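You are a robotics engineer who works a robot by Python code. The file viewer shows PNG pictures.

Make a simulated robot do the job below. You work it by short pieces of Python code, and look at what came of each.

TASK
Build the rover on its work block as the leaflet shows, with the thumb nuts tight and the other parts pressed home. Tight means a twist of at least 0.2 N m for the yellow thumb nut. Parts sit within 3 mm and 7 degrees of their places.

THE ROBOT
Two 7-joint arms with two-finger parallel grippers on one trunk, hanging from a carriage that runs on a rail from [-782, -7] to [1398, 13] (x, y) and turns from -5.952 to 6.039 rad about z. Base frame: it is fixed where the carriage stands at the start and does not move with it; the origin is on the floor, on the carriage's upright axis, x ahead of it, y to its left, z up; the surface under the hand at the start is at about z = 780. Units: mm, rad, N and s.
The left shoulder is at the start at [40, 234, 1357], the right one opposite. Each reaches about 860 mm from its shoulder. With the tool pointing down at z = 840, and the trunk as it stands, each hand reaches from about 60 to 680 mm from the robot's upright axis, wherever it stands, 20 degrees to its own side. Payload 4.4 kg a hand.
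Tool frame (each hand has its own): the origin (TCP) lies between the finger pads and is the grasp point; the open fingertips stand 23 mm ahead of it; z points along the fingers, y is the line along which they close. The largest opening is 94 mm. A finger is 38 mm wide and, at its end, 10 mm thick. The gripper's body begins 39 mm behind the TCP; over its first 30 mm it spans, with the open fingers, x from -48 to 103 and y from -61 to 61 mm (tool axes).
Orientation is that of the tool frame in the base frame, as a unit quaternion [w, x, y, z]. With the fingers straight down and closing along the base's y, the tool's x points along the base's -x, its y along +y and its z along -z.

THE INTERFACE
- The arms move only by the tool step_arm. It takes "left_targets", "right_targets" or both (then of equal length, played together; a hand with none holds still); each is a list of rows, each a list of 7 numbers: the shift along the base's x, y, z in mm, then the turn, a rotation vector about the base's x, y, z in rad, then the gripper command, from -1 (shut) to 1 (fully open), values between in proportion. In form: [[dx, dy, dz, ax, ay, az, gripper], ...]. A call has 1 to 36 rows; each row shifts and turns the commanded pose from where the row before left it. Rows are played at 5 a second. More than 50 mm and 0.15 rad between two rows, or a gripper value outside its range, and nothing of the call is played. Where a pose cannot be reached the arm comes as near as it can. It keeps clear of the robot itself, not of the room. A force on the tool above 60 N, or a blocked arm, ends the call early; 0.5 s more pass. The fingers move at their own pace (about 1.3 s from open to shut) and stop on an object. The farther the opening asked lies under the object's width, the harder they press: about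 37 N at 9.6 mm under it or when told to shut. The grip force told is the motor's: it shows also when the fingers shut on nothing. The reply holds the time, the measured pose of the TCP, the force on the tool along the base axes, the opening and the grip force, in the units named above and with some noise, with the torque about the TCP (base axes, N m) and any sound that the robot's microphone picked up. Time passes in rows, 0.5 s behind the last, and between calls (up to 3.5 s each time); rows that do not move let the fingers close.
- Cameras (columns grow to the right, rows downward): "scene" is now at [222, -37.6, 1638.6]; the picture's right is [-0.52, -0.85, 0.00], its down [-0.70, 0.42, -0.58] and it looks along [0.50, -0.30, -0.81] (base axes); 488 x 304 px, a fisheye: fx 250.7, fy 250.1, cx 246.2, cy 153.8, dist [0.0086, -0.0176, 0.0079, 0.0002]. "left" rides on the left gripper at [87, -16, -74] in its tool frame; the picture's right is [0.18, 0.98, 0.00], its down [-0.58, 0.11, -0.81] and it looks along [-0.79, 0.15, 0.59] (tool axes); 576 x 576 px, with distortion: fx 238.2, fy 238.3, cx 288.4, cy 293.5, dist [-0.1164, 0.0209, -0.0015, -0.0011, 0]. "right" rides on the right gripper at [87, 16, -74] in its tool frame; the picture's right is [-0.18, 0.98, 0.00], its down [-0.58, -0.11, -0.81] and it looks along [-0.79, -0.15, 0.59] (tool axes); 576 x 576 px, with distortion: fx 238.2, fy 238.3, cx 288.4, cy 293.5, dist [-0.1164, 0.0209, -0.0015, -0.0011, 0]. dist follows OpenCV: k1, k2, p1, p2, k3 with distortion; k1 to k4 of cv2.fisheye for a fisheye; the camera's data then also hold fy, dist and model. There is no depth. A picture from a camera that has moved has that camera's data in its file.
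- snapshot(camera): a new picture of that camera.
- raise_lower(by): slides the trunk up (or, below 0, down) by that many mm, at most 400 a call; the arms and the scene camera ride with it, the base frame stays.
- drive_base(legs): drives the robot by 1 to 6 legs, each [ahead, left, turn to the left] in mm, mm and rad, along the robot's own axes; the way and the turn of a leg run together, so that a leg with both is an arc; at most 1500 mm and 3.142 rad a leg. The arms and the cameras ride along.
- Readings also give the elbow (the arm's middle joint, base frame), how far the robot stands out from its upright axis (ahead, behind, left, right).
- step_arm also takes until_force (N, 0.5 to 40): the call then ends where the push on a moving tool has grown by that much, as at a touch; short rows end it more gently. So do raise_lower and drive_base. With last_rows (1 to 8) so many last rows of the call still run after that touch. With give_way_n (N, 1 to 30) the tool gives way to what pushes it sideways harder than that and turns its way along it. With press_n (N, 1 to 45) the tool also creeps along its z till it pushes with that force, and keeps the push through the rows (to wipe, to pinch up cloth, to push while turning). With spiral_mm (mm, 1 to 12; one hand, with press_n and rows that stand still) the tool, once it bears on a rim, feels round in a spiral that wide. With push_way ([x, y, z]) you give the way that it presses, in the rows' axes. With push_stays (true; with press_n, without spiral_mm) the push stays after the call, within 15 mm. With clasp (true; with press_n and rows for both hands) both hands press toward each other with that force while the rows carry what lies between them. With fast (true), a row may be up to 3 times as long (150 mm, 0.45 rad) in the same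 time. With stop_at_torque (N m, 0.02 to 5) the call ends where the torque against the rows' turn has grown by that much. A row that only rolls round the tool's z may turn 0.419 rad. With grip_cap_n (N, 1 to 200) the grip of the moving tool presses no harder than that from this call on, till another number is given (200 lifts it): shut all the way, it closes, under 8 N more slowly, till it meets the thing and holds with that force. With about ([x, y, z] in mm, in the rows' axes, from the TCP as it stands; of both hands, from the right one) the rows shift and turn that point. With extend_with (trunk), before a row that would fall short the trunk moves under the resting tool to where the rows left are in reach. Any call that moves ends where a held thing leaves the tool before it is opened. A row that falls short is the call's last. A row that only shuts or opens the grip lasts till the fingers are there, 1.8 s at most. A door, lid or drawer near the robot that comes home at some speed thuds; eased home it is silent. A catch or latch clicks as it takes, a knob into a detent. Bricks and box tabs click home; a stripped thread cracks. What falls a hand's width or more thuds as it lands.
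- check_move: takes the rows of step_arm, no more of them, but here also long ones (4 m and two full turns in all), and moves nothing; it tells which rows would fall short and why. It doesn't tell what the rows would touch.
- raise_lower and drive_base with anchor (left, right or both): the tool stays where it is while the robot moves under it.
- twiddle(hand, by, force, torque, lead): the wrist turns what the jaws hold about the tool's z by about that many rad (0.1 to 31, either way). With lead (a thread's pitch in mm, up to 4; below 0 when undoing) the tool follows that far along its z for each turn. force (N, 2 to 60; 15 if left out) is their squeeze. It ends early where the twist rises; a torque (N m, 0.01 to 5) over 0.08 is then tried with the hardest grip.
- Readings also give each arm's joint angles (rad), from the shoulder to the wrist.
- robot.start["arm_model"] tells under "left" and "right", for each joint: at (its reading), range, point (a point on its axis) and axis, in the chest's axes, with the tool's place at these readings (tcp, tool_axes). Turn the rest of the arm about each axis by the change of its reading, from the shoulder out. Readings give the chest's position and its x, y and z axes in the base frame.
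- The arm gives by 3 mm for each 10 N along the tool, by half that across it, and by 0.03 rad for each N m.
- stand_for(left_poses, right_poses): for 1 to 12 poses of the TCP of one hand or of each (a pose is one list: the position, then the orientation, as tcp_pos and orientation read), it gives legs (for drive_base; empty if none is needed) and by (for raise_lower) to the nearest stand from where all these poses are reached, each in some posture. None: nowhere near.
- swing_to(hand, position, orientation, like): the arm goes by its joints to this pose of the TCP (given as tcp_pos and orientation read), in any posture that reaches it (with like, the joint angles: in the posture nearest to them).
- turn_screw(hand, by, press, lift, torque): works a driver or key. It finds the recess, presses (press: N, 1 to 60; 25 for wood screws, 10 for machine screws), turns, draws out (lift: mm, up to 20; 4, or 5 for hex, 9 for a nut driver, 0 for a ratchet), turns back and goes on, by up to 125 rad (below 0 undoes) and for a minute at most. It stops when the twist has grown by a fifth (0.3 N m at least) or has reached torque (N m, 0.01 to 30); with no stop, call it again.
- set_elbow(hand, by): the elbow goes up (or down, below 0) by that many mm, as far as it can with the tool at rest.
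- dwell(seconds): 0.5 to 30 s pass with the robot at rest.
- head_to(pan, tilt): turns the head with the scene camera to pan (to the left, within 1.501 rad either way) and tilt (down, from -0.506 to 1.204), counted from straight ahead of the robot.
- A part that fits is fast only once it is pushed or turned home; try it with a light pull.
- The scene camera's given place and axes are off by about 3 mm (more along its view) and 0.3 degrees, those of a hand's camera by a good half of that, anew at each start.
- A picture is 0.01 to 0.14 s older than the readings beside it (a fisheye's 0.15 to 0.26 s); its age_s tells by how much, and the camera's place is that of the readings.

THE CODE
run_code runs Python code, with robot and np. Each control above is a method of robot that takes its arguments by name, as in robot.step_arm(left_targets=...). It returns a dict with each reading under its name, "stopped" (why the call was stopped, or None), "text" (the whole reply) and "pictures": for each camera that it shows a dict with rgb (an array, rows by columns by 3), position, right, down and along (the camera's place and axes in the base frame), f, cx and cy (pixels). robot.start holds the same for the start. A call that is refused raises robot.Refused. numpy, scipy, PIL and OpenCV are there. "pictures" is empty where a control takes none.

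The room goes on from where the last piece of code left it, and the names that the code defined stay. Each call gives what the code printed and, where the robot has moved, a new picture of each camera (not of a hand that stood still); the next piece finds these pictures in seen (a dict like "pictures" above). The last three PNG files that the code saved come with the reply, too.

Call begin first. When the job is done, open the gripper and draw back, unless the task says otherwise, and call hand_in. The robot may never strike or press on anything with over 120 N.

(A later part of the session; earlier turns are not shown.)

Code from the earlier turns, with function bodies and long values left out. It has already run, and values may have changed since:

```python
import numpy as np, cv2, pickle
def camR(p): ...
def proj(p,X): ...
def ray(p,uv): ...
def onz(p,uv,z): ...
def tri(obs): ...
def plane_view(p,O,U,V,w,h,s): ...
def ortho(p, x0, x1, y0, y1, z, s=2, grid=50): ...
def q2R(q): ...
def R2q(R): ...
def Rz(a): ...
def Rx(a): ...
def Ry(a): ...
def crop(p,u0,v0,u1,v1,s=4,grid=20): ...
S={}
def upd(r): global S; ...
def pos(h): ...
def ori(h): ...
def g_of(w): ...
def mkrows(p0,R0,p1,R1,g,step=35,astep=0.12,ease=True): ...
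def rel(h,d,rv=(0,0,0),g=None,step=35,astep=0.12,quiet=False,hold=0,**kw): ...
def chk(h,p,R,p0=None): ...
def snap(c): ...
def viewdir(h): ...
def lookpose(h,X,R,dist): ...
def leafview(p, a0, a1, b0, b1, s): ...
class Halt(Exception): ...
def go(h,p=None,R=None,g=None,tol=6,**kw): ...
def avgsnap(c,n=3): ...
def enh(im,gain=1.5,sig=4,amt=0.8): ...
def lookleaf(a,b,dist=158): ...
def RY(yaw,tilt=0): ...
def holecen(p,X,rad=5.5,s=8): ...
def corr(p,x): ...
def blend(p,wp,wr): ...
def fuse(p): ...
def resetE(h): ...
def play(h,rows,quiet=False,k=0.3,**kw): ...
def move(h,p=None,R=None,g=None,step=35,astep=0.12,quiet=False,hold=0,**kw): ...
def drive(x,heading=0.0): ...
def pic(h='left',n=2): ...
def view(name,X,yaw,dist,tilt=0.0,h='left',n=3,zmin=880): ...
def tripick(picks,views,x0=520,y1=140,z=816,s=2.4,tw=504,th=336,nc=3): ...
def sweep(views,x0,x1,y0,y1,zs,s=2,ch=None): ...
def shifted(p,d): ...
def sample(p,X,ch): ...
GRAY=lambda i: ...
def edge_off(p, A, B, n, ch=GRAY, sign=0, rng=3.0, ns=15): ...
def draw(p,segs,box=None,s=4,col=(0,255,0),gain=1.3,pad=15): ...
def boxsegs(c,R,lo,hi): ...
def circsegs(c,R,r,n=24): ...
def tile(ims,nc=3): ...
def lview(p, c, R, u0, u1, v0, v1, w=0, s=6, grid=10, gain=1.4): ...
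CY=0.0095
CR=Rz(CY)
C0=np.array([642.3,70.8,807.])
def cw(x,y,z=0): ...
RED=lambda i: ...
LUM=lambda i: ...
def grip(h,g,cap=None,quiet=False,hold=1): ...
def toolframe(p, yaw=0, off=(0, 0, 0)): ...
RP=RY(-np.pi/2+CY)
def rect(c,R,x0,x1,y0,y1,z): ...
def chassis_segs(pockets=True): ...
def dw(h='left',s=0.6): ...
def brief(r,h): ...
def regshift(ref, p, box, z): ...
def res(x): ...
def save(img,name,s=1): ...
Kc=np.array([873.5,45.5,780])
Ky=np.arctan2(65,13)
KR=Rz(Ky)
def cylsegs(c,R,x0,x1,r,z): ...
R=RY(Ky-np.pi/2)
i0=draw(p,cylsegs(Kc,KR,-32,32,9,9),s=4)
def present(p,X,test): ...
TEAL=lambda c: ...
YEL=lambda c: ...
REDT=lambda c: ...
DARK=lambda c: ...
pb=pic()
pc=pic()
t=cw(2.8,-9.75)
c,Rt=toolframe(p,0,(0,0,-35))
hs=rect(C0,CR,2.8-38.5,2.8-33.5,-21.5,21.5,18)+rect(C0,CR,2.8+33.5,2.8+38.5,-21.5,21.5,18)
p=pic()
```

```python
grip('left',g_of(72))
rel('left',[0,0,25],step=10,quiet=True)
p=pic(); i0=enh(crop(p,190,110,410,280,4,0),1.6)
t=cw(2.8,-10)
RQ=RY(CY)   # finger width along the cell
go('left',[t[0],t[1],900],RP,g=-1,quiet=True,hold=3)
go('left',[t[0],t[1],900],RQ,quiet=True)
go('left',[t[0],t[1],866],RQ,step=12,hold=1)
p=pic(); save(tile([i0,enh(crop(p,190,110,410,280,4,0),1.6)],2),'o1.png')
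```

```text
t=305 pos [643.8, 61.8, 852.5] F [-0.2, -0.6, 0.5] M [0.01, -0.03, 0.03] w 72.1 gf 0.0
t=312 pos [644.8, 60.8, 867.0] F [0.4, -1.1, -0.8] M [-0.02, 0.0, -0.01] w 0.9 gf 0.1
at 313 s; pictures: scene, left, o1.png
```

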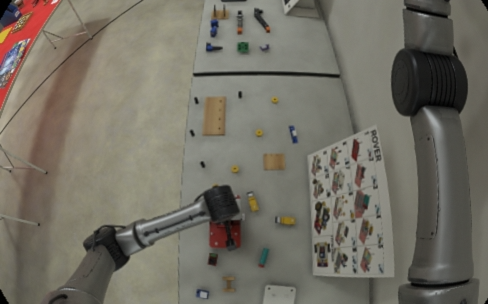

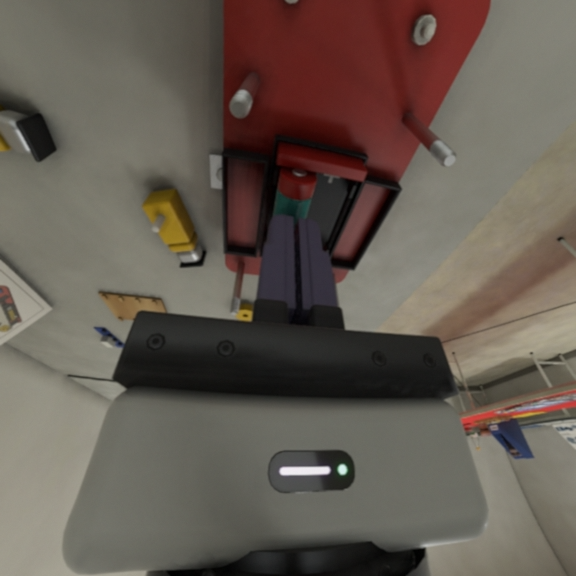

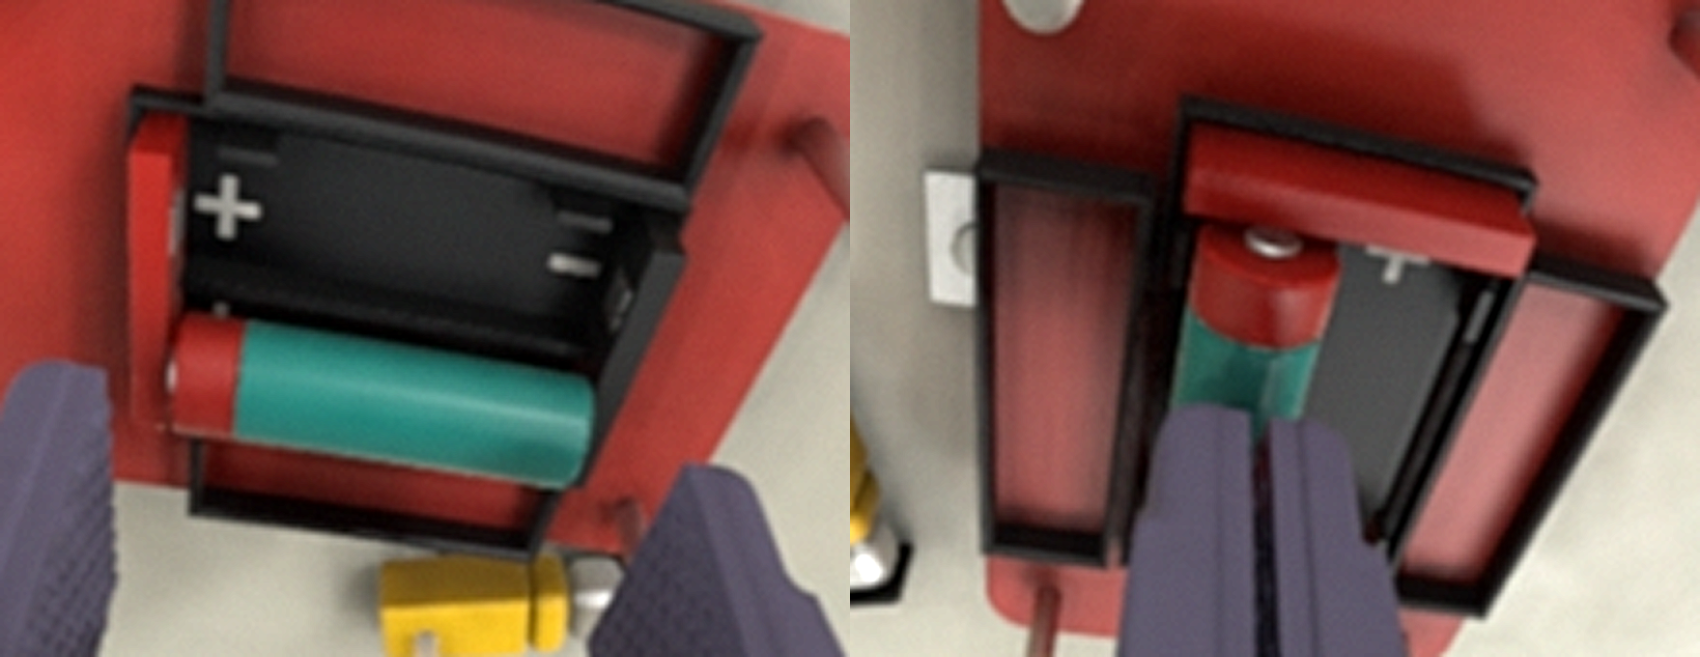

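```python
def press(h,d,fmax,n=30,stopsnap=False,back=True,extra=None):
    d=np.asarray(d,float); u=d/np.linalg.norm(d); log=[]; snapped=False
    for i in range(n):
        r=rel(h,d,hold=2,quiet=True); F=np.array(r[h+'_wrist_force']); f=-F@u
        heard=[l for l in r['text'].split('\n') if l.startswith('heard')]
        log.append('%.1f:%.1f(%.0f)%s'%(pos(h)@u if abs(u[2])<0.9 else pos(h)[2],f,np.linalg.norm(F+f*u),' '+heard[0] if heard else ''))
        if heard: snapped=True
        if f>fmax or r.get('stopped') or (snapped and extra is not None and f>extra): break
    print(' | '.join(log)); brief(r,h); return snapped
def unload(h,d,fmin=1.5,n=12):
    d=np.asarray(d,float); u=d/np.linalg.norm(d)
    for i in range(n):
        f=np.array(S[h+'_wrist_force'])@u
        if f<fmin: break
        rel(h,u*min(max((f-0.5)*0.3,0.4),4),hold=2,quiet=True)
    brief(S,h)
go('left',[t[0],t[1],860],RQ,step=3,quiet=True,until_force=3)
press('left',[0,0,-1.2],25,extra=14)
rel('left',[0,0,30],step=8); resetE('left')
p=pic(); save(enh(crop(p,190,90,410,260,4,0),1.6),'o1.png')
```

```text
858.5:0.3(0) | 858.2:1.4(0) | 857.8:4.4(0) | 857.5:7.6(0) | 855.7:5.0(0) | 853.4:5.8(1) | 853.6:5.4(1) heard: snap | 852.6:5.6(1) | 852.4:8.6(1) | 852.3:10.3(2) | 852.2:14.1(2)
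t=321 pos [644.7, 61.5, 852.2] F [-2.0, -0.2, 14.1] M [0.0, 0.05, 0.03] w 0.9 gf 0.0
t=323 pos [645.8, 61.7, 878.1] F [0.2, 0.0, 0.1] M [-0.03, 0.01, -0.02] w 0.9 gf 0.1
at 323 s; pictures: scene, left, o1.png
```

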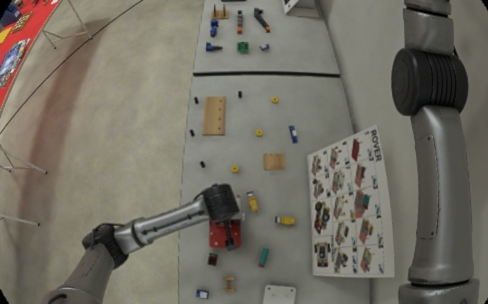

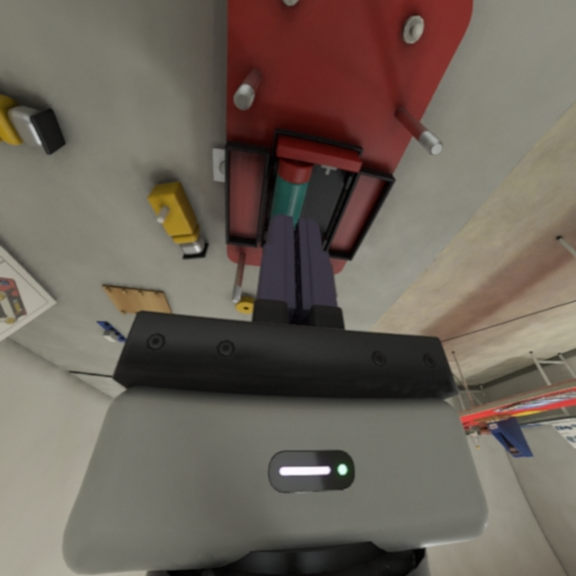

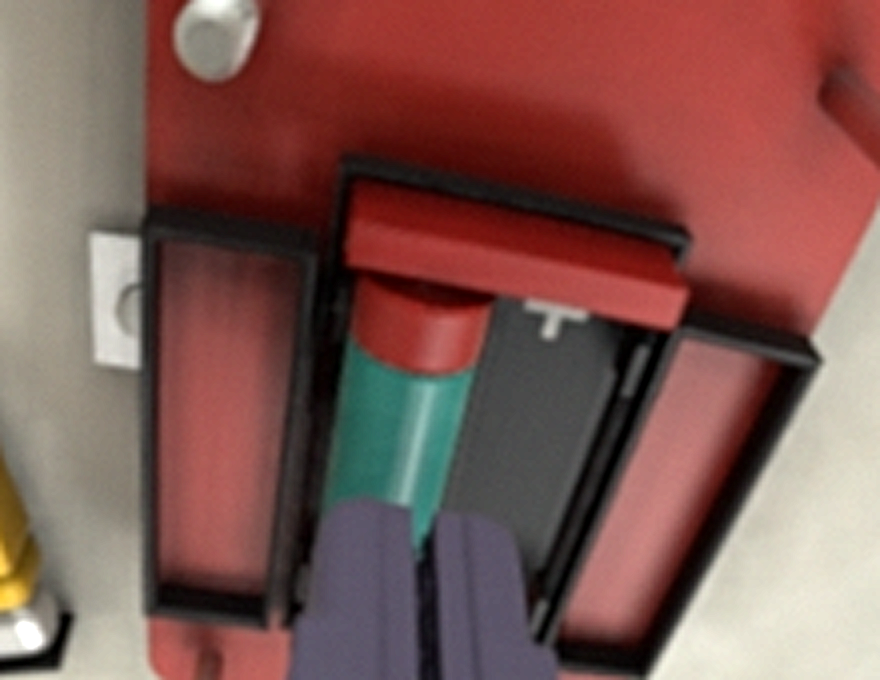

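```python
go('left',[640,40,940],RQ,g=1,quiet=True)
drive(200)
Kc=np.array([507,-55,780.]); Ky=-0.285; KR=Rz(Ky)
KV=[view('k%d'%i,Kc+[0,0,9],yaw,dist,tilt,zmin=850) for i,(yaw,dist,tilt) in enumerate([(Ky,175,0.25),(Ky-np.pi/2,170,0.25)])]
save(tile([lview(p,Kc,KR,-42,42,-18,18,9,8,5) for p in KV],2),'o1.png')
print([KR.T@(p['position']-Kc) for p in KV])
```

```text
base [203.6, 1.5, -0.002] None
[array([ -8.467, -10.392, 182.259]), array([ -9.858,   7.703, 178.066])]
at 332 s; pictures: scene, right, left, o1.png
```

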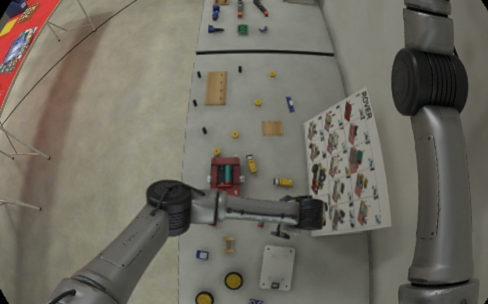

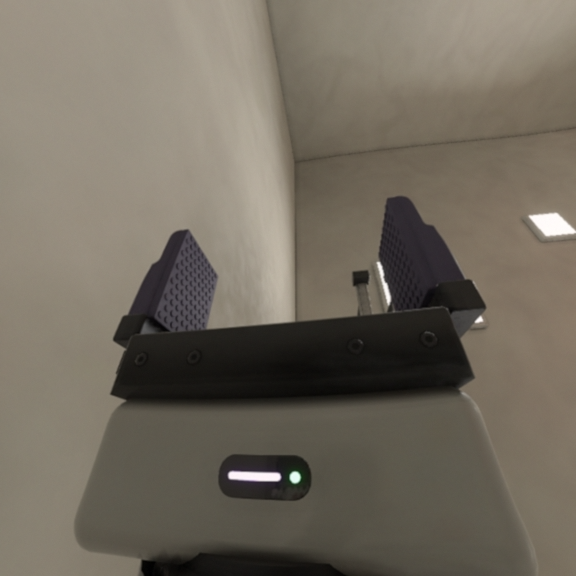

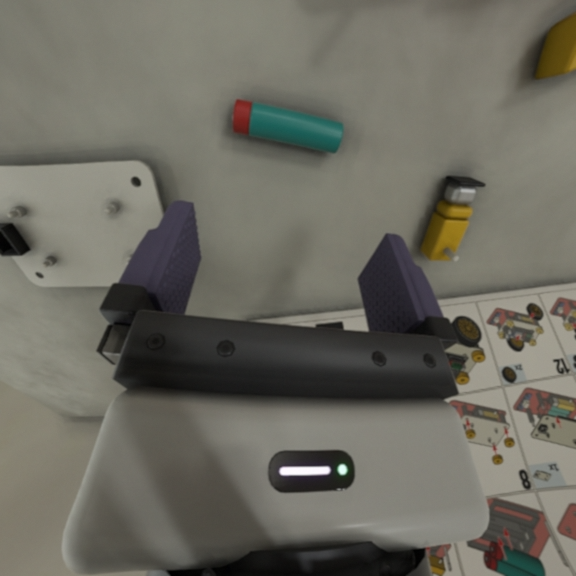

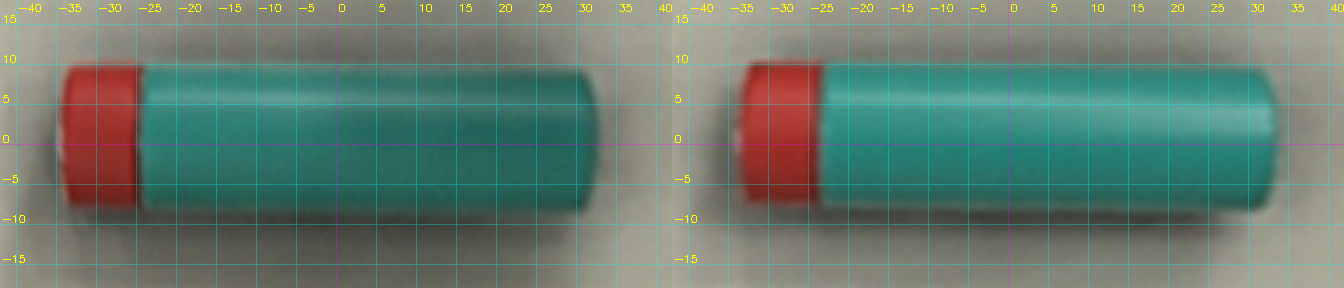

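```python
Kc=Kc+KR@np.array([-1.5,1.0,0]); Ky-=0.015; KR=Rz(Ky)
R=RY(Ky-np.pi/2); G=Kc+KR@np.array([0,7,0])
go('left',[G[0],G[1],850],R,g=g_of(78),quiet=True)
go('left',[G[0],G[1],826],R,step=12,hold=1,quiet=True)
p=pic(); i0=draw(p,cylsegs(Kc,KR,-32,32,9,9),s=4)
present(p,Kc+KR@[25,0,12],TEAL); present(p,Kc+KR@[-27,0,12],REDT)
go('left',[G[0],G[1],815.0],R,step=5,until_force=5)
grip('left',-1,cap=18)
assert 62<S['left_width']<67
rel('left',[0,0,25],step=8,hold=1)
pc=pic(); c,Rt=toolframe(pc,0,(0,-7,-35))
i1=lview(pc,c,Rt,-42,42,-22,22,9,8,5)
go('left',[G[0],G[1],925],RP,quiet=True)
t=cw(2.5,9.75+7)
go('left',[t[0],t[1],920],RP,quiet=True)
go('left',[t[0],t[1],866],RP,step=15,hold=2)
p=pic()
save(tile([i0,i1,draw(p,chassis_segs()+hs,s=3,box=[160,90,430,300]),lview(p,cw(2.8,0),CR,-45,45,-30,35,18,9,5,2.0)],2),'o1.png'); print(CR.T@(p['tcp']-C0))
```

```text
t=335 pos [507.4, -47.5, 816.4] F [0.1, -0.1, -0.3] M [0.02, -0.01, 0.0] w 78.9 gf 0.0
t=337 pos [507.4, -47.6, 816.4] F [-0.1, -0.2, -0.1] M [0.02, -0.03, -0.01] w 64.2 gf 17.4
t=338 pos [506.5, -47.0, 839.4] F [0.1, -0.1, 0.4] M [0.03, -0.04, 0.02] w 64.2 gf 16.4
t=343 pos [643.9, 86.4, 865.2] F [-0.1, 0.2, -0.2] M [0.01, 0.01, 0.02] w 64.2 gf 16.5
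[ 2.314 16.072 56.458]
at 343 s; pictures: scene, left, o1.png
```

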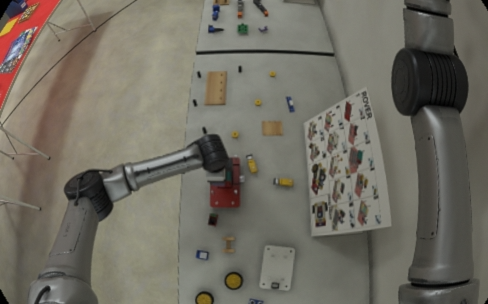

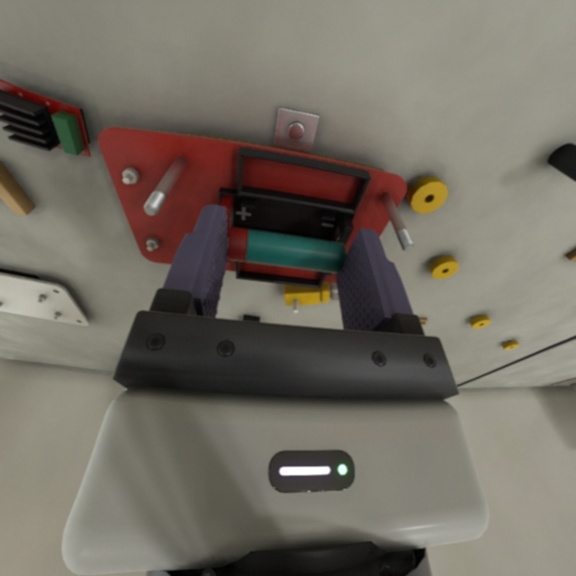

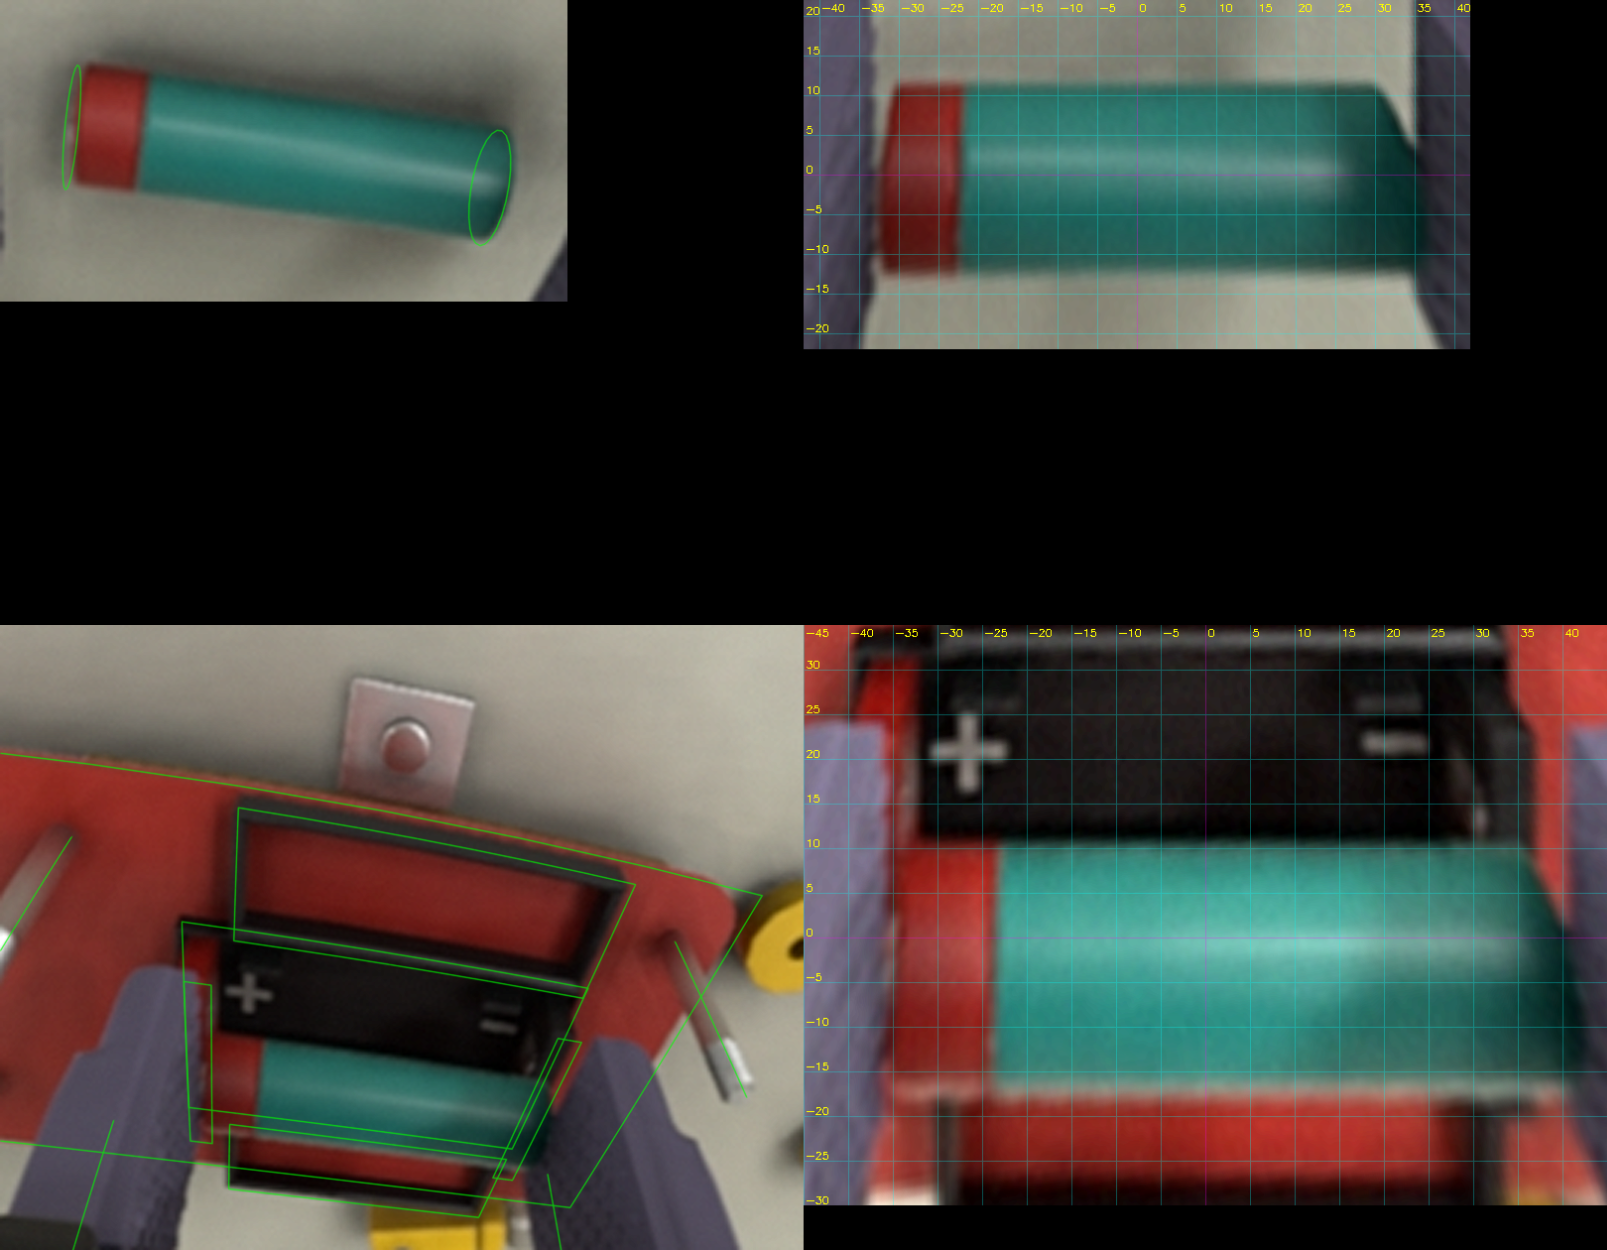

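```python
rel('left',[-0.6,0.5,0],quiet=True)
r=rel('left',[0,0,-18],step=1.0,until_force=4)
if pos('left')[2]>855.5: raise Halt('high')
grip('left',g_of(71))
rel('left',[0,0,25],step=10,quiet=True)
p=pic(); i0=enh(crop(p,190,130,410,290,4,0),1.6)
t=cw(2.5,10.5)
go('left',[t[0],t[1],900],RP,g=-1,quiet=True,hold=3)
go('left',[t[0],t[1],900],RQ,quiet=True)
go('left',[t[0],t[1],866],RQ,step=12,hold=1)
p=pic(); save(tile([i0,enh(crop(p,190,110,410,280,4,0),1.6)],2),'o1.png')
```

```text
t=347 pos [643.7, 87.7, 852.8] F [-0.2, 0.1, -3.0] M [0.04, 0.0, -0.04] w 64.2 gf 16.1 STOP: stopped in row 17 (left hand): touch
t=348 pos [645.4, 89.0, 853.3] F [-0.7, -0.2, 0.0] M [0.0, 0.0, 0.0] w 71.3 gf 0.1
t=355 pos [645.1, 81.0, 865.2] F [-0.2, -0.1, 0.3] M [0.01, -0.02, 0.01] w 0.0 gf 1.5
at 355 s; pictures: scene, left, o1.png
```

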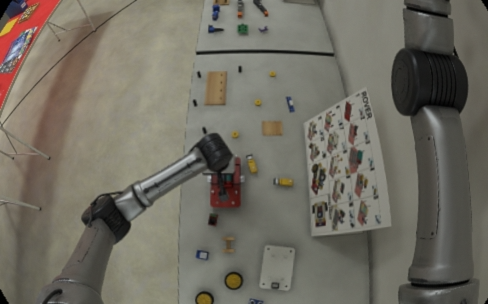

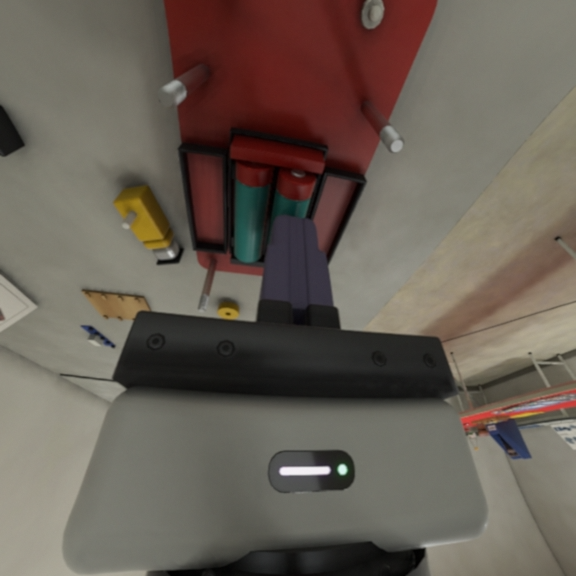

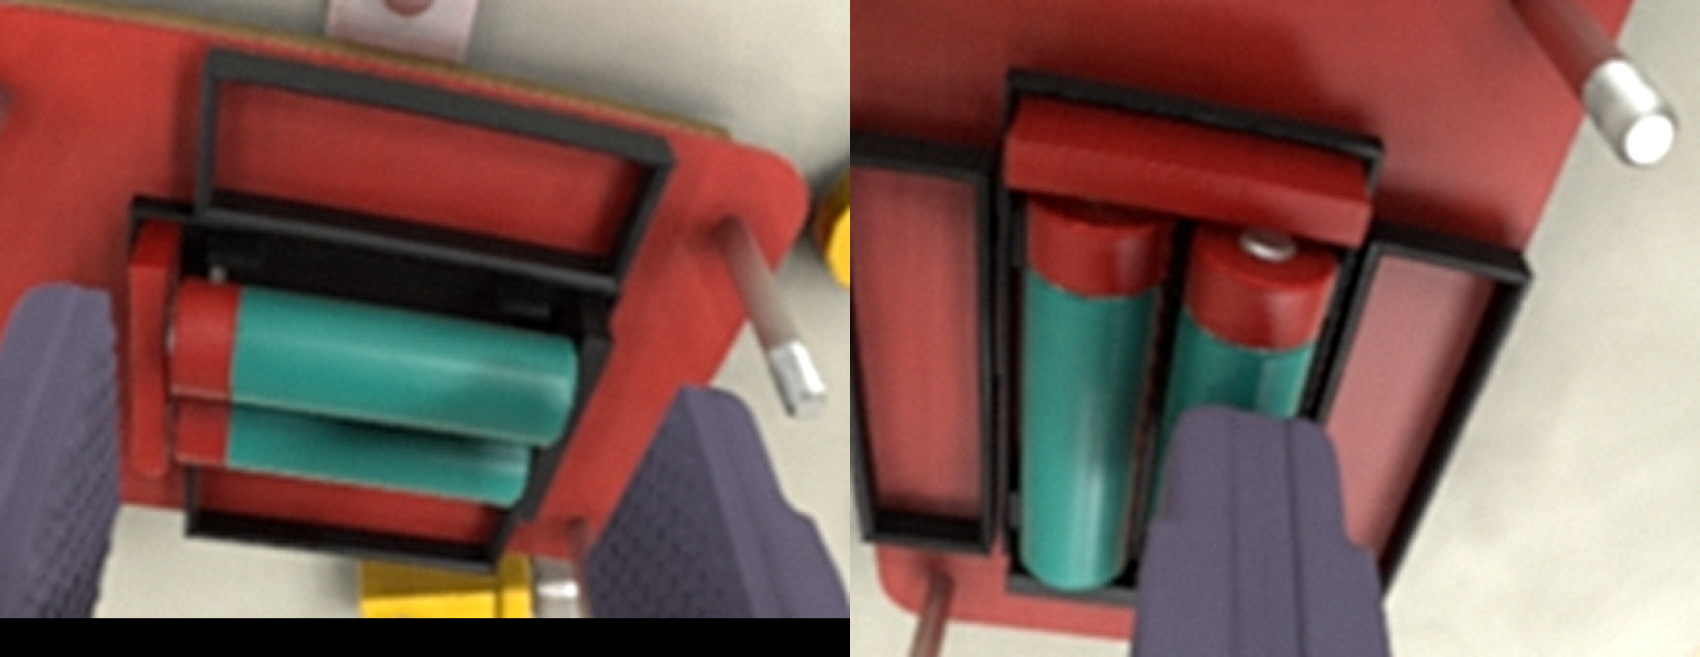

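```python
go('left',[t[0],t[1],860],RQ,step=3,quiet=True,until_force=3)
press('left',[0,0,-1.2],25,extra=14)
rel('left',[0,0,60],step=12); resetE('left')
grip('left',1,quiet=True)
M1=np.array([631,-129,780.]); M1y=np.pi/2-0.11    # local +x toward the grey end
M2=np.array([694.5,-20.5,780.]); M2y=0.275
go('left',[640,-20,930],RQ,quiet=True)
MV2=[view('m2%d'%i,M2+[0,0,10],yaw,dist,tilt,zmin=880) for i,(yaw,dist,tilt) in enumerate([(M2y,200,0.28),(M2y+np.pi/2-0.3,220,-0.45)])]
MV1=[view('m1%d'%i,M1+[0,0,10],yaw,dist,tilt,zmin=865) for i,(yaw,dist,tilt) in enumerate([(M1y-np.pi/2,180,0.28),(M1y-np.pi/2,190,-0.5),(M1y-np.pi,215,-0.45)])]
mb=lambda c,y:boxsegs(c,Rz(y),(-32,-11,0),(32,11,19))
save(tile([draw(p,mb(M2,M2y),s=5) for p in MV2]+[draw(p,mb(M1,M1y),s=5) for p in MV1],3),'o1.png')
save(tile([lview(MV2[0],M2,Rz(M2y),-42,42,-20,20,19,9,5),lview(MV1[0],M1,Rz(M1y),-42,42,-20,20,19,9,5)],2),'o2.png')
print(Rz(-M2y)@(MV2[0]['position']-M2),Rz(-M1y)@(MV1[0]['position']-M1))
```

```text
858.0:-0.2(1) | 857.6:0.2(0) | 857.3:3.7(0) | 857.1:5.2(1) | 857.5:6.6(3) | 855.5:5.6(2) | 854.5:5.7(1) | 853.1:6.7(1) heard: snap | 850.8:6.3(2) | 850.7:7.3(3) | 850.6:10.8(3) | 850.5:12.6(4) | 850.5:14.8(3)
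t=365 pos [644.9, 80.4, 850.5] F [-3.1, 1.3, 14.8] M [0.01, 0.05, 0.0] w 0.0 gf 1.1
t=366 pos [644.6, 82.1, 905.1] F [0.0, 0.4, -1.0] M [0.01, -0.02, -0.03] w 0.0 gf 1.4
[ -4.993 -11.06  208.588] [-10.43    3.39  188.483]
at 384 s; pictures: scene, left, o1.png, o2.png
```

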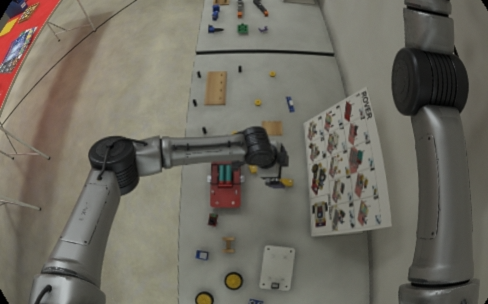

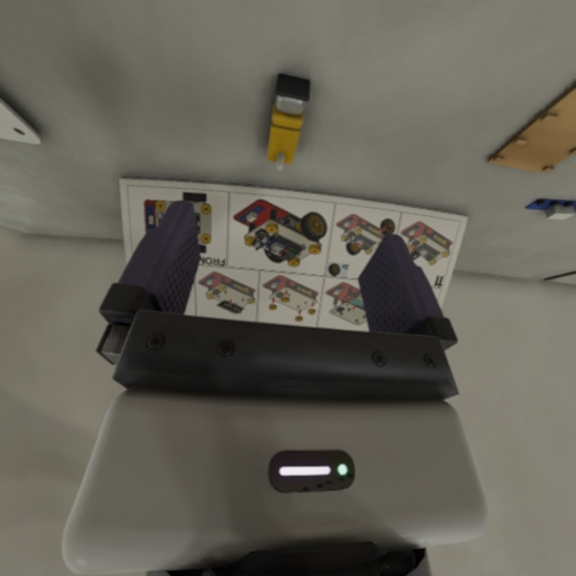

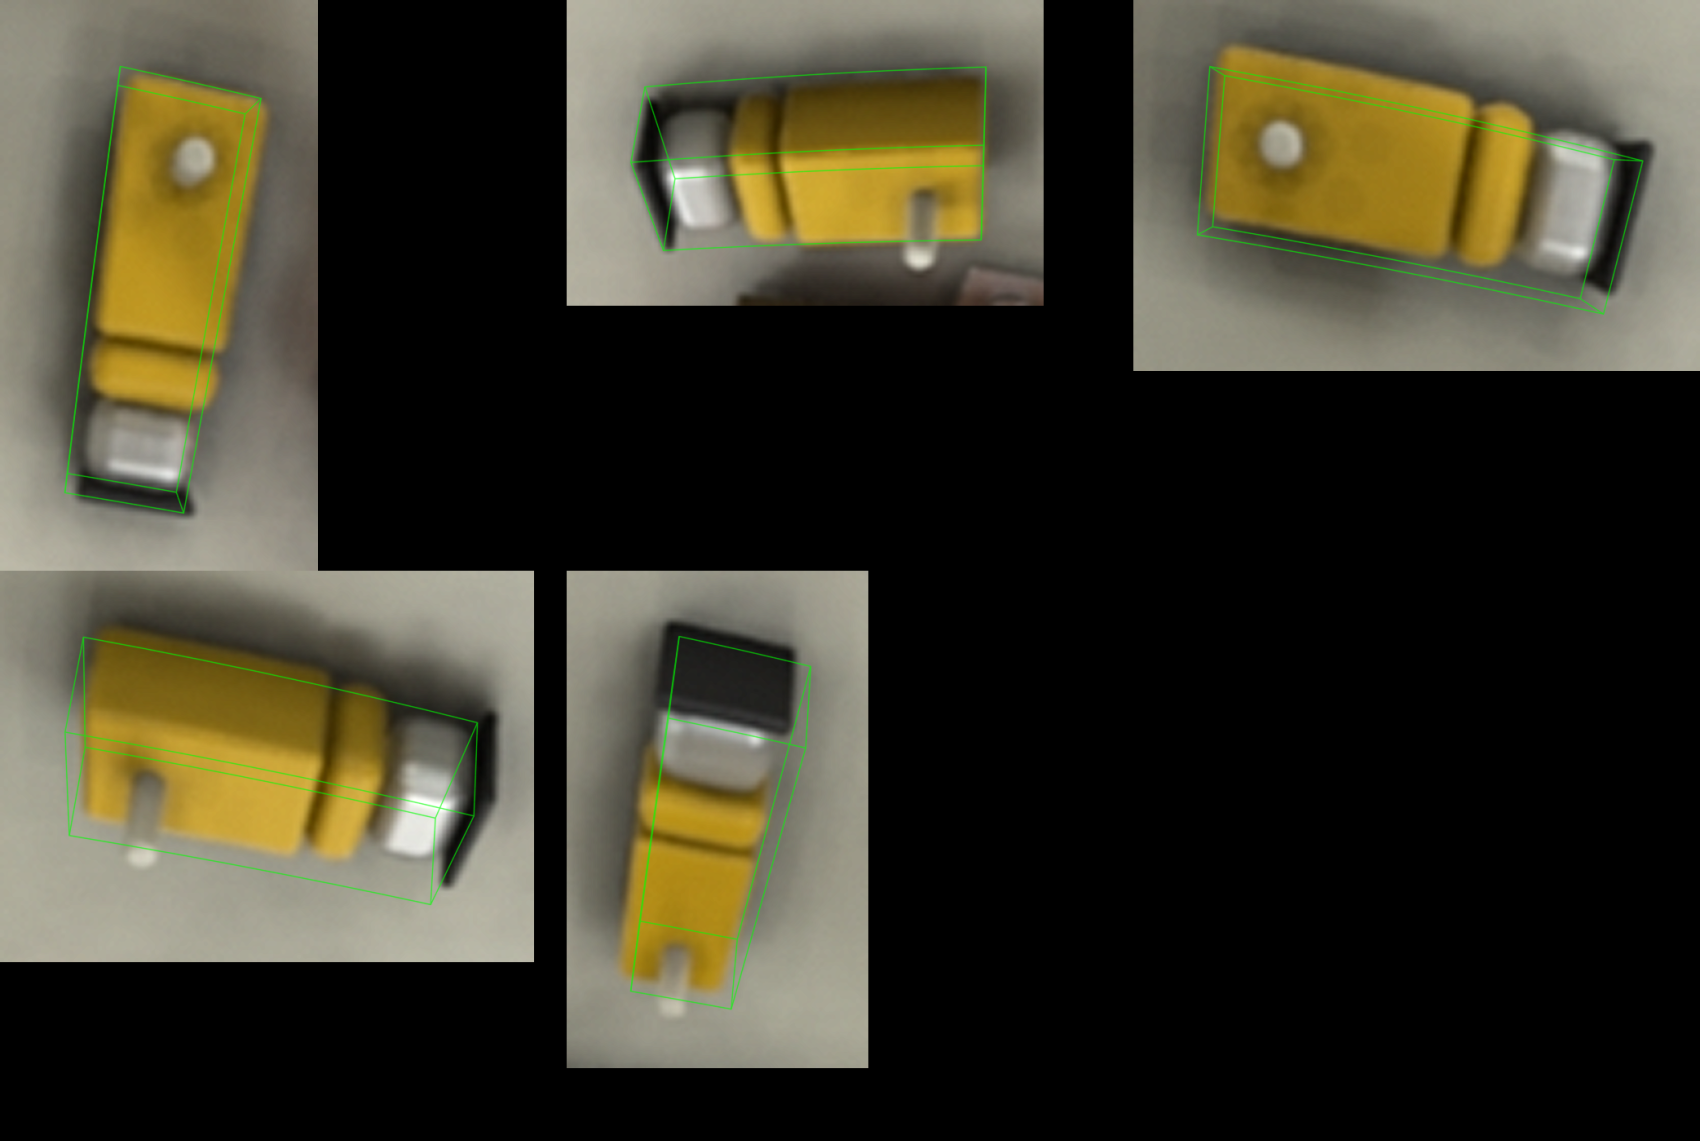

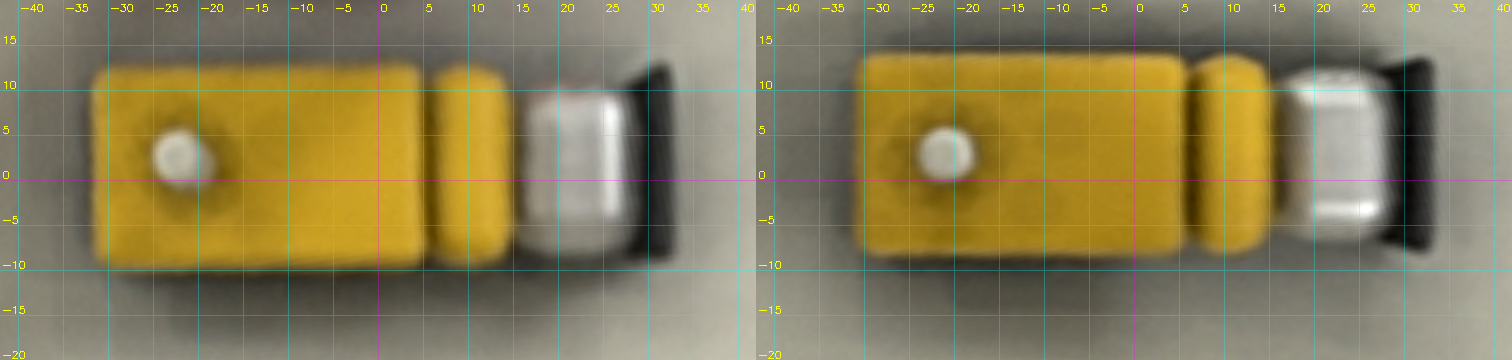

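```python
M2=M2+Rz(M2y)@np.array([0.4,1.6,0]); M1=M1+Rz(M1y)@np.array([1.2,2.9,0])
p=MV1[0]
Rf=p['R']@np.array([[0,0,1],[1,0,0],[0,1,0.]])   # x: tool y, y: tool z, z: tool x
save(lview(p,p['tcp'],Rf,-85,85,-50,35,19,8,10,1.8),'o1.png')
def rollposes(c,xm,u,a,d=5.9,v0=-6.3,hs=9.5,hu=11):
    # c: table point under the centre; u: the motor's future "up", now level. Returns the pick pose (camera low) 
    s=np.array([0,0,1.]); w=np.cos(a)*s+np.sin(a)*u; xt=-np.sin(a)*s+np.cos(a)*u
    R=np.c_[xt,np.cross(-w,xt),-w]
    return R,w,xt
a=np.radians(33)
# pick at 33 deg (camera low), set down at 57 deg (camera high). face coords (s,u); v = tool x
w=np.array([np.cos(a),np.sin(a)]); v=np.array([-np.sin(a),np.cos(a)])
for d,v0 in [(5.5,6.0),(5.0,5.5),(6,6)]:
    T=(d+23)*w+v0*v
    print(d,v0,'depth',np.array([9.5,11])@w-d,'pick clear',(d*w+(v0+19)*v)[0]+9.5,'cam box',(T+39*w+103*v)[0]+9.5,'set clear',(d*w+(v0-19)*v)[1]+11,'body',(T+39*w-48*v)[1]+11,T)
d,v0=5.5,6.0; T=(d+23)*w+v0*v
u1=Rz(M1y)[:,1]; yawp=np.arctan2(-u1[1],-u1[0])
Rp=RY(yawp,-a); Pp=M1+[0,0,9.5+T[0]]+u1*T[1]; print(yawp,Pp,-Rp[:,2],np.cos(a),u1*np.sin(a))
print(chk('left',Pp,Rp))
Rs=RY(-np.pi,np.pi/2-a); sdir=np.array([-1.,0,0]); Ps=np.array([640,-110,780+11+T[1]])+sdir*T[0]; print(Ps,-Rs[:,2])
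print(robot.stand_for(left_poses=[[*Pp,*R2q(Rp)],[*Ps,*R2q(Rs)]])['text'])
```

```text
5.5 6.0 depth 8.458399780646825 pick clear 0.4967122483241546 cam box 6.744608519678167 set clear 3.092797309292136 body 12.538971009806517 [20.634 20.554]
5.0 5.5 depth 8.958399780646825 pick clear 0.34969648185895785 cam box 6.597592753212972 set clear 2.40114250781191 body 11.84731620832629 [20.487 19.863]
6 6 depth 7.958399780646825 pick clear 0.9160475322968686 cam box 7.163943803650881 set clear 3.3651168267996496 body 12.811290527314036 [21.054 20.827]
-0.11000000000000013 [ 607.819 -125.232  810.134] [-0.541  0.06   0.839] 0.838670567945424 [-0.541  0.06   0.   ]
every row is in reach
[ 619.366 -110.     811.554] [-0.839 -0.     0.545]
legs: []
by: -100.0
at 384 s; pictures: scene, o1.png
```

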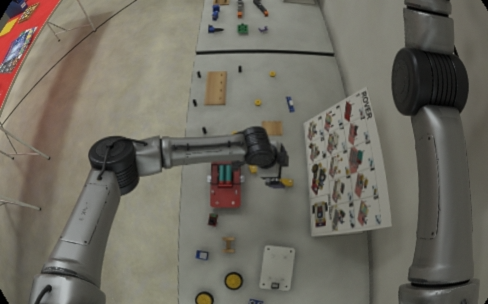

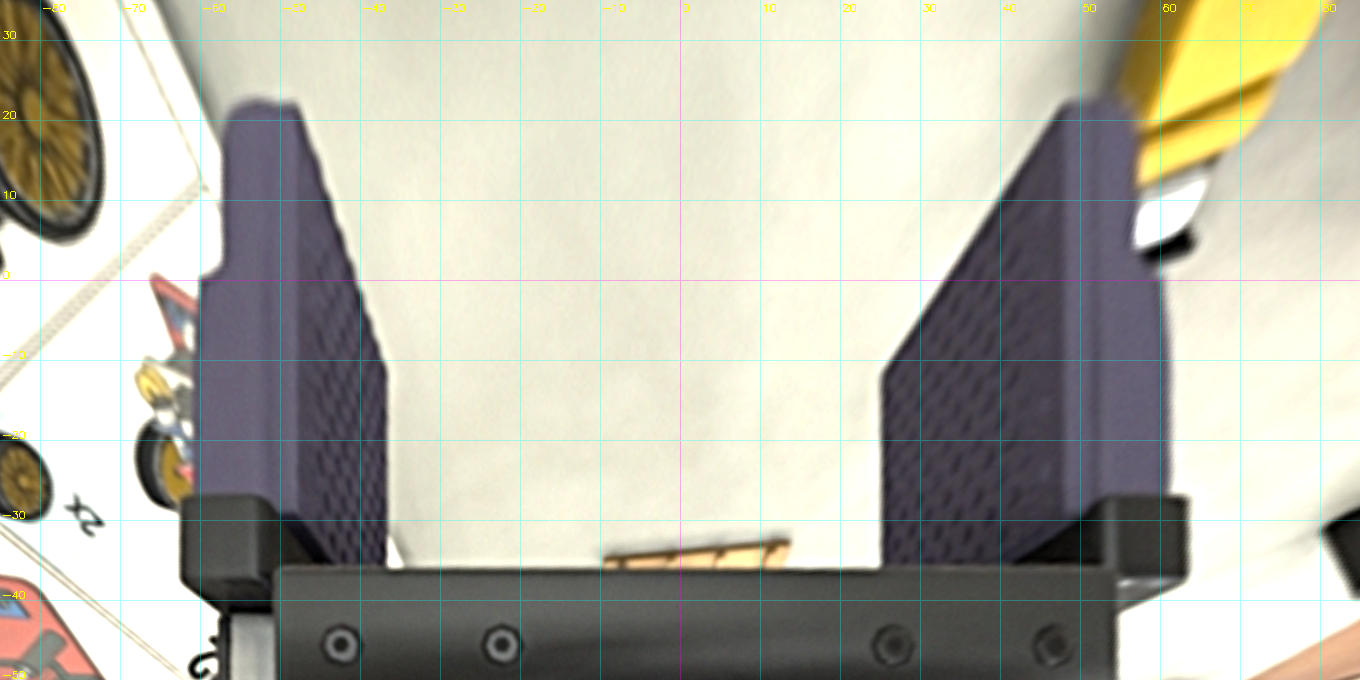

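```python
d,v0=5.7,4.2; T=(d+23)*w+v0*v; print(T)
Pp=M1+[0,0,9.5+T[0]]+u1*T[1]
go('left',[610,-110,960],RY(yawp,0),g=g_of(80),quiet=True)
r=upd(robot.raise_lower(by=-90)); resetE('left'); resetE('right'); print(pos('left'),S['left_elbow'],S['right_elbow'])
go('left',Pp+[0,0,60],Rp,quiet=True)
go('left',Pp+[0,0,22],Rp,step=12,hold=1)
p=pic(); print(S['left_joint angles'],S['left_elbow'])
save(draw(p,mb(M1,M1y),s=5),'o1.png')
```

```text
[21.782 19.154]
[ 610.2 -109.2  871.4] [552.7, 211.8, 1059.6] [614.0, -262.5, 1296.8]
t=392 pos [609.5, -125.0, 832.7] F [-0.3, -0.9, 0.8] M [0.0, 0.01, 0.04] w 79.9 gf 0.2
[0.925, -0.002, -1.761, 1.576, 0.346, -1.452, 1.665] [538.7, 200.3, 1037.2]
at 392 s; pictures: scene, right, left, o1.png
```

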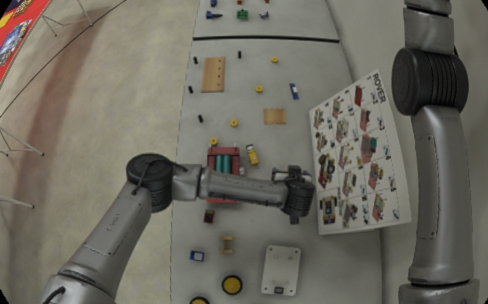

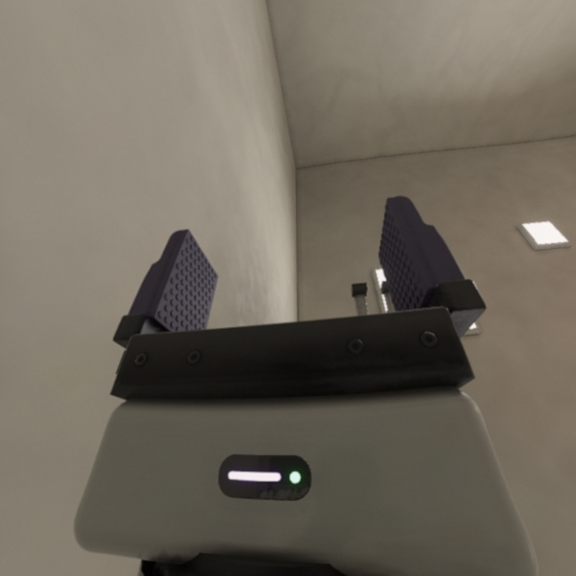

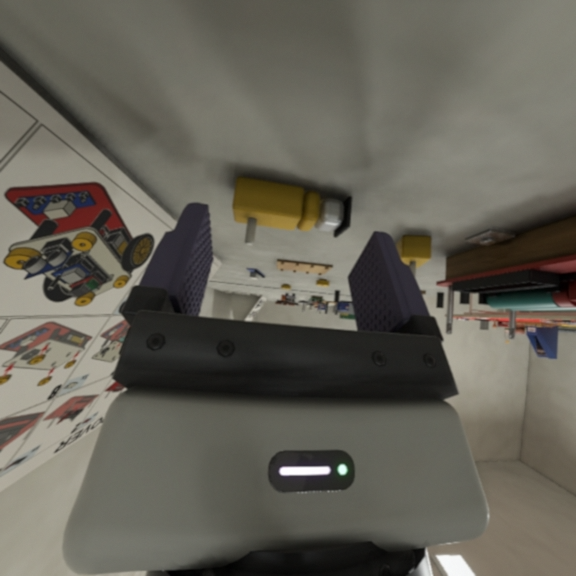

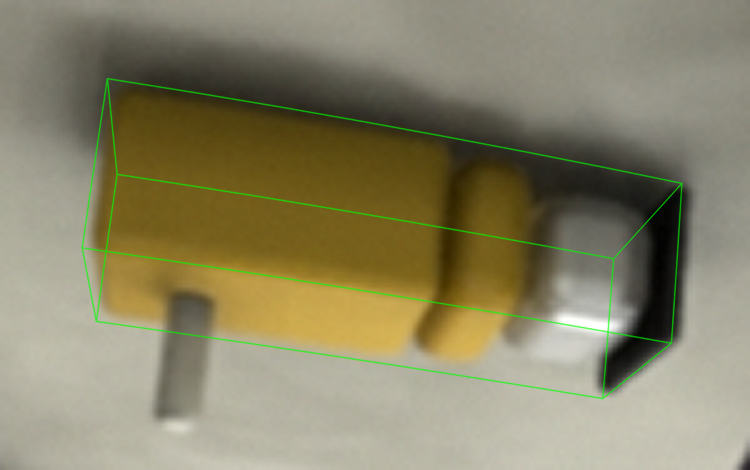

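```python
go('left',Pp,Rp,step=4,until_force=4)
grip('left',-1,cap=30)
p0=pic()
rel('left',[0,0,30],step=8,hold=1)
p=pic()
def mbt(p,Rref,Pref,c,Rm):   # the motor box as held, from the pick pose
    Rr=p['R']@Rref.T; return boxsegs(p['tcp']+Rr@(c-Pref),Rr@Rm,(-32,-11,0),(32,11,19))
save(tile([draw(q,mbt(q,Rp,Pp,M1,Rz(M1y)),s=5) for q in(p0,p)],2),'o1.png')
go('left',[630,-100,900],Rp,quiet=True)
go('left',[640,-90,900],RY(yawp,0),quiet=True)
go('left',[640,-90,900],RY(-1.6,0.4),quiet=True)
print(S['left_joint angles'],S['left_elbow'])
Rs=RY(-np.pi+0.35,np.pi/2-a); sdir=Rz(-np.pi+0.35)[:,0]; Mset=np.array([620,-115,780.]); Ps=Mset+[0,0,11+T[1]]+sdir*T[0]
print(sdir,chk('left',Ps+[0,0,60],Rs),chk('left',Ps,Rs))
```

```text
t=394 pos [609.4, -125.5, 810.6] F [-0.3, 0.2, 0.6] M [-0.04, -0.01, 0.03] w 79.9 gf 0.0
t=395 pos [609.4, -125.5, 810.5] F [-0.5, -0.6, -0.3] M [0.0, 0.01, -0.02] w 63.8 gf 28.5
t=397 pos [609.7, -124.5, 841.4] F [-0.7, 0.1, -0.3] M [0.0, 0.0, 0.0] w 63.8 gf 28.5
[1.222, -0.124, -1.775, 1.299, 1.232, -1.731, -0.101] [583.2, 159.3, 1134.1]
[-0.939 -0.343 -0.   ] every row is in reach every row is in reach
at 403 s; pictures: scene, left, o1.png
```

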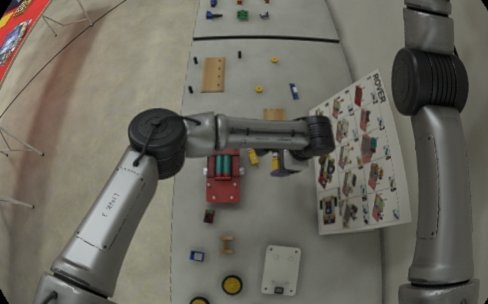

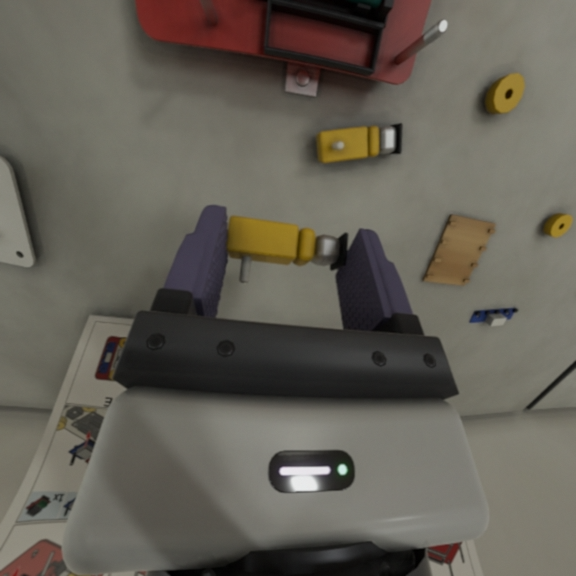

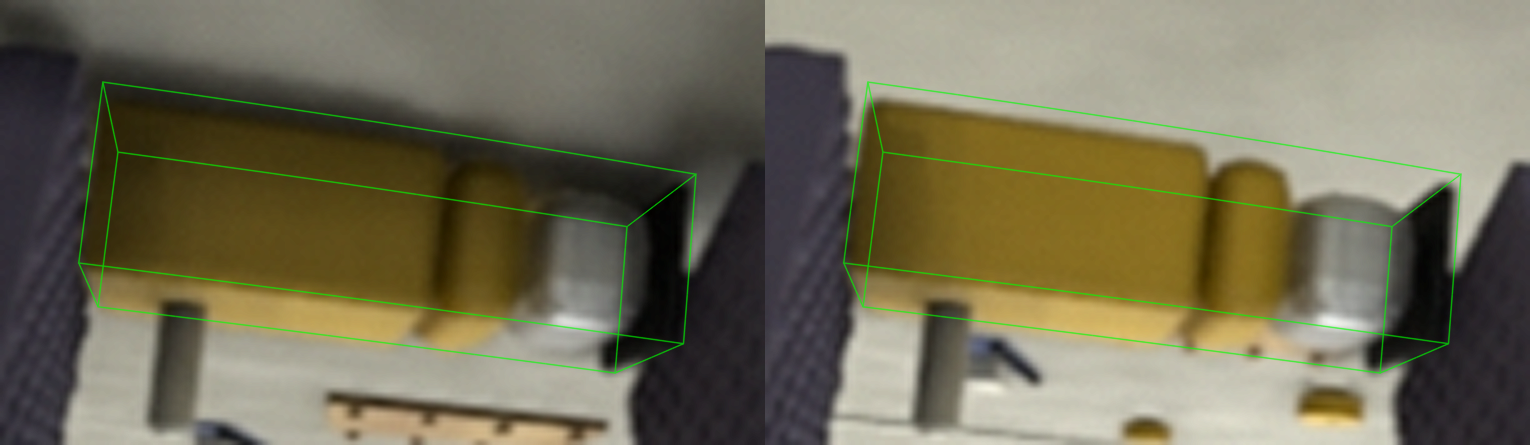

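```python
ys=-np.pi-0.12
Rs=RY(ys,np.pi/2-a); sdir=Rz(ys)[:,0]; Mset=np.array([620,-110,780.]); Ps=Mset+[0,0,11+T[1]]+sdir*T[0]
go('left',[620,-100,900],RY(ys,0.5),quiet=True)
go('left',Ps+[0,0,70],Rs,quiet=True); print(S['left_joint angles'],S['left_elbow'])
go('left',Ps+[0,0,25],Rs,step=15,hold=1); print(S['left_joint angles'],S['left_elbow'])
```

```text
[1.25, -0.124, -2.215, 1.763, 0.211, -1.621, -0.934] [584.8, 163.3, 1133.1]
t=409 pos [599.4, -107.5, 834.0] F [0.2, 0.4, -0.7] M [0.02, 0.01, 0.0] w 63.8 gf 28.6
[1.134, -0.115, -2.225, 1.639, 0.119, -1.566, -0.956] [564.3, 166.6, 1095.4]
at 409 s; pictures: scene, left
```

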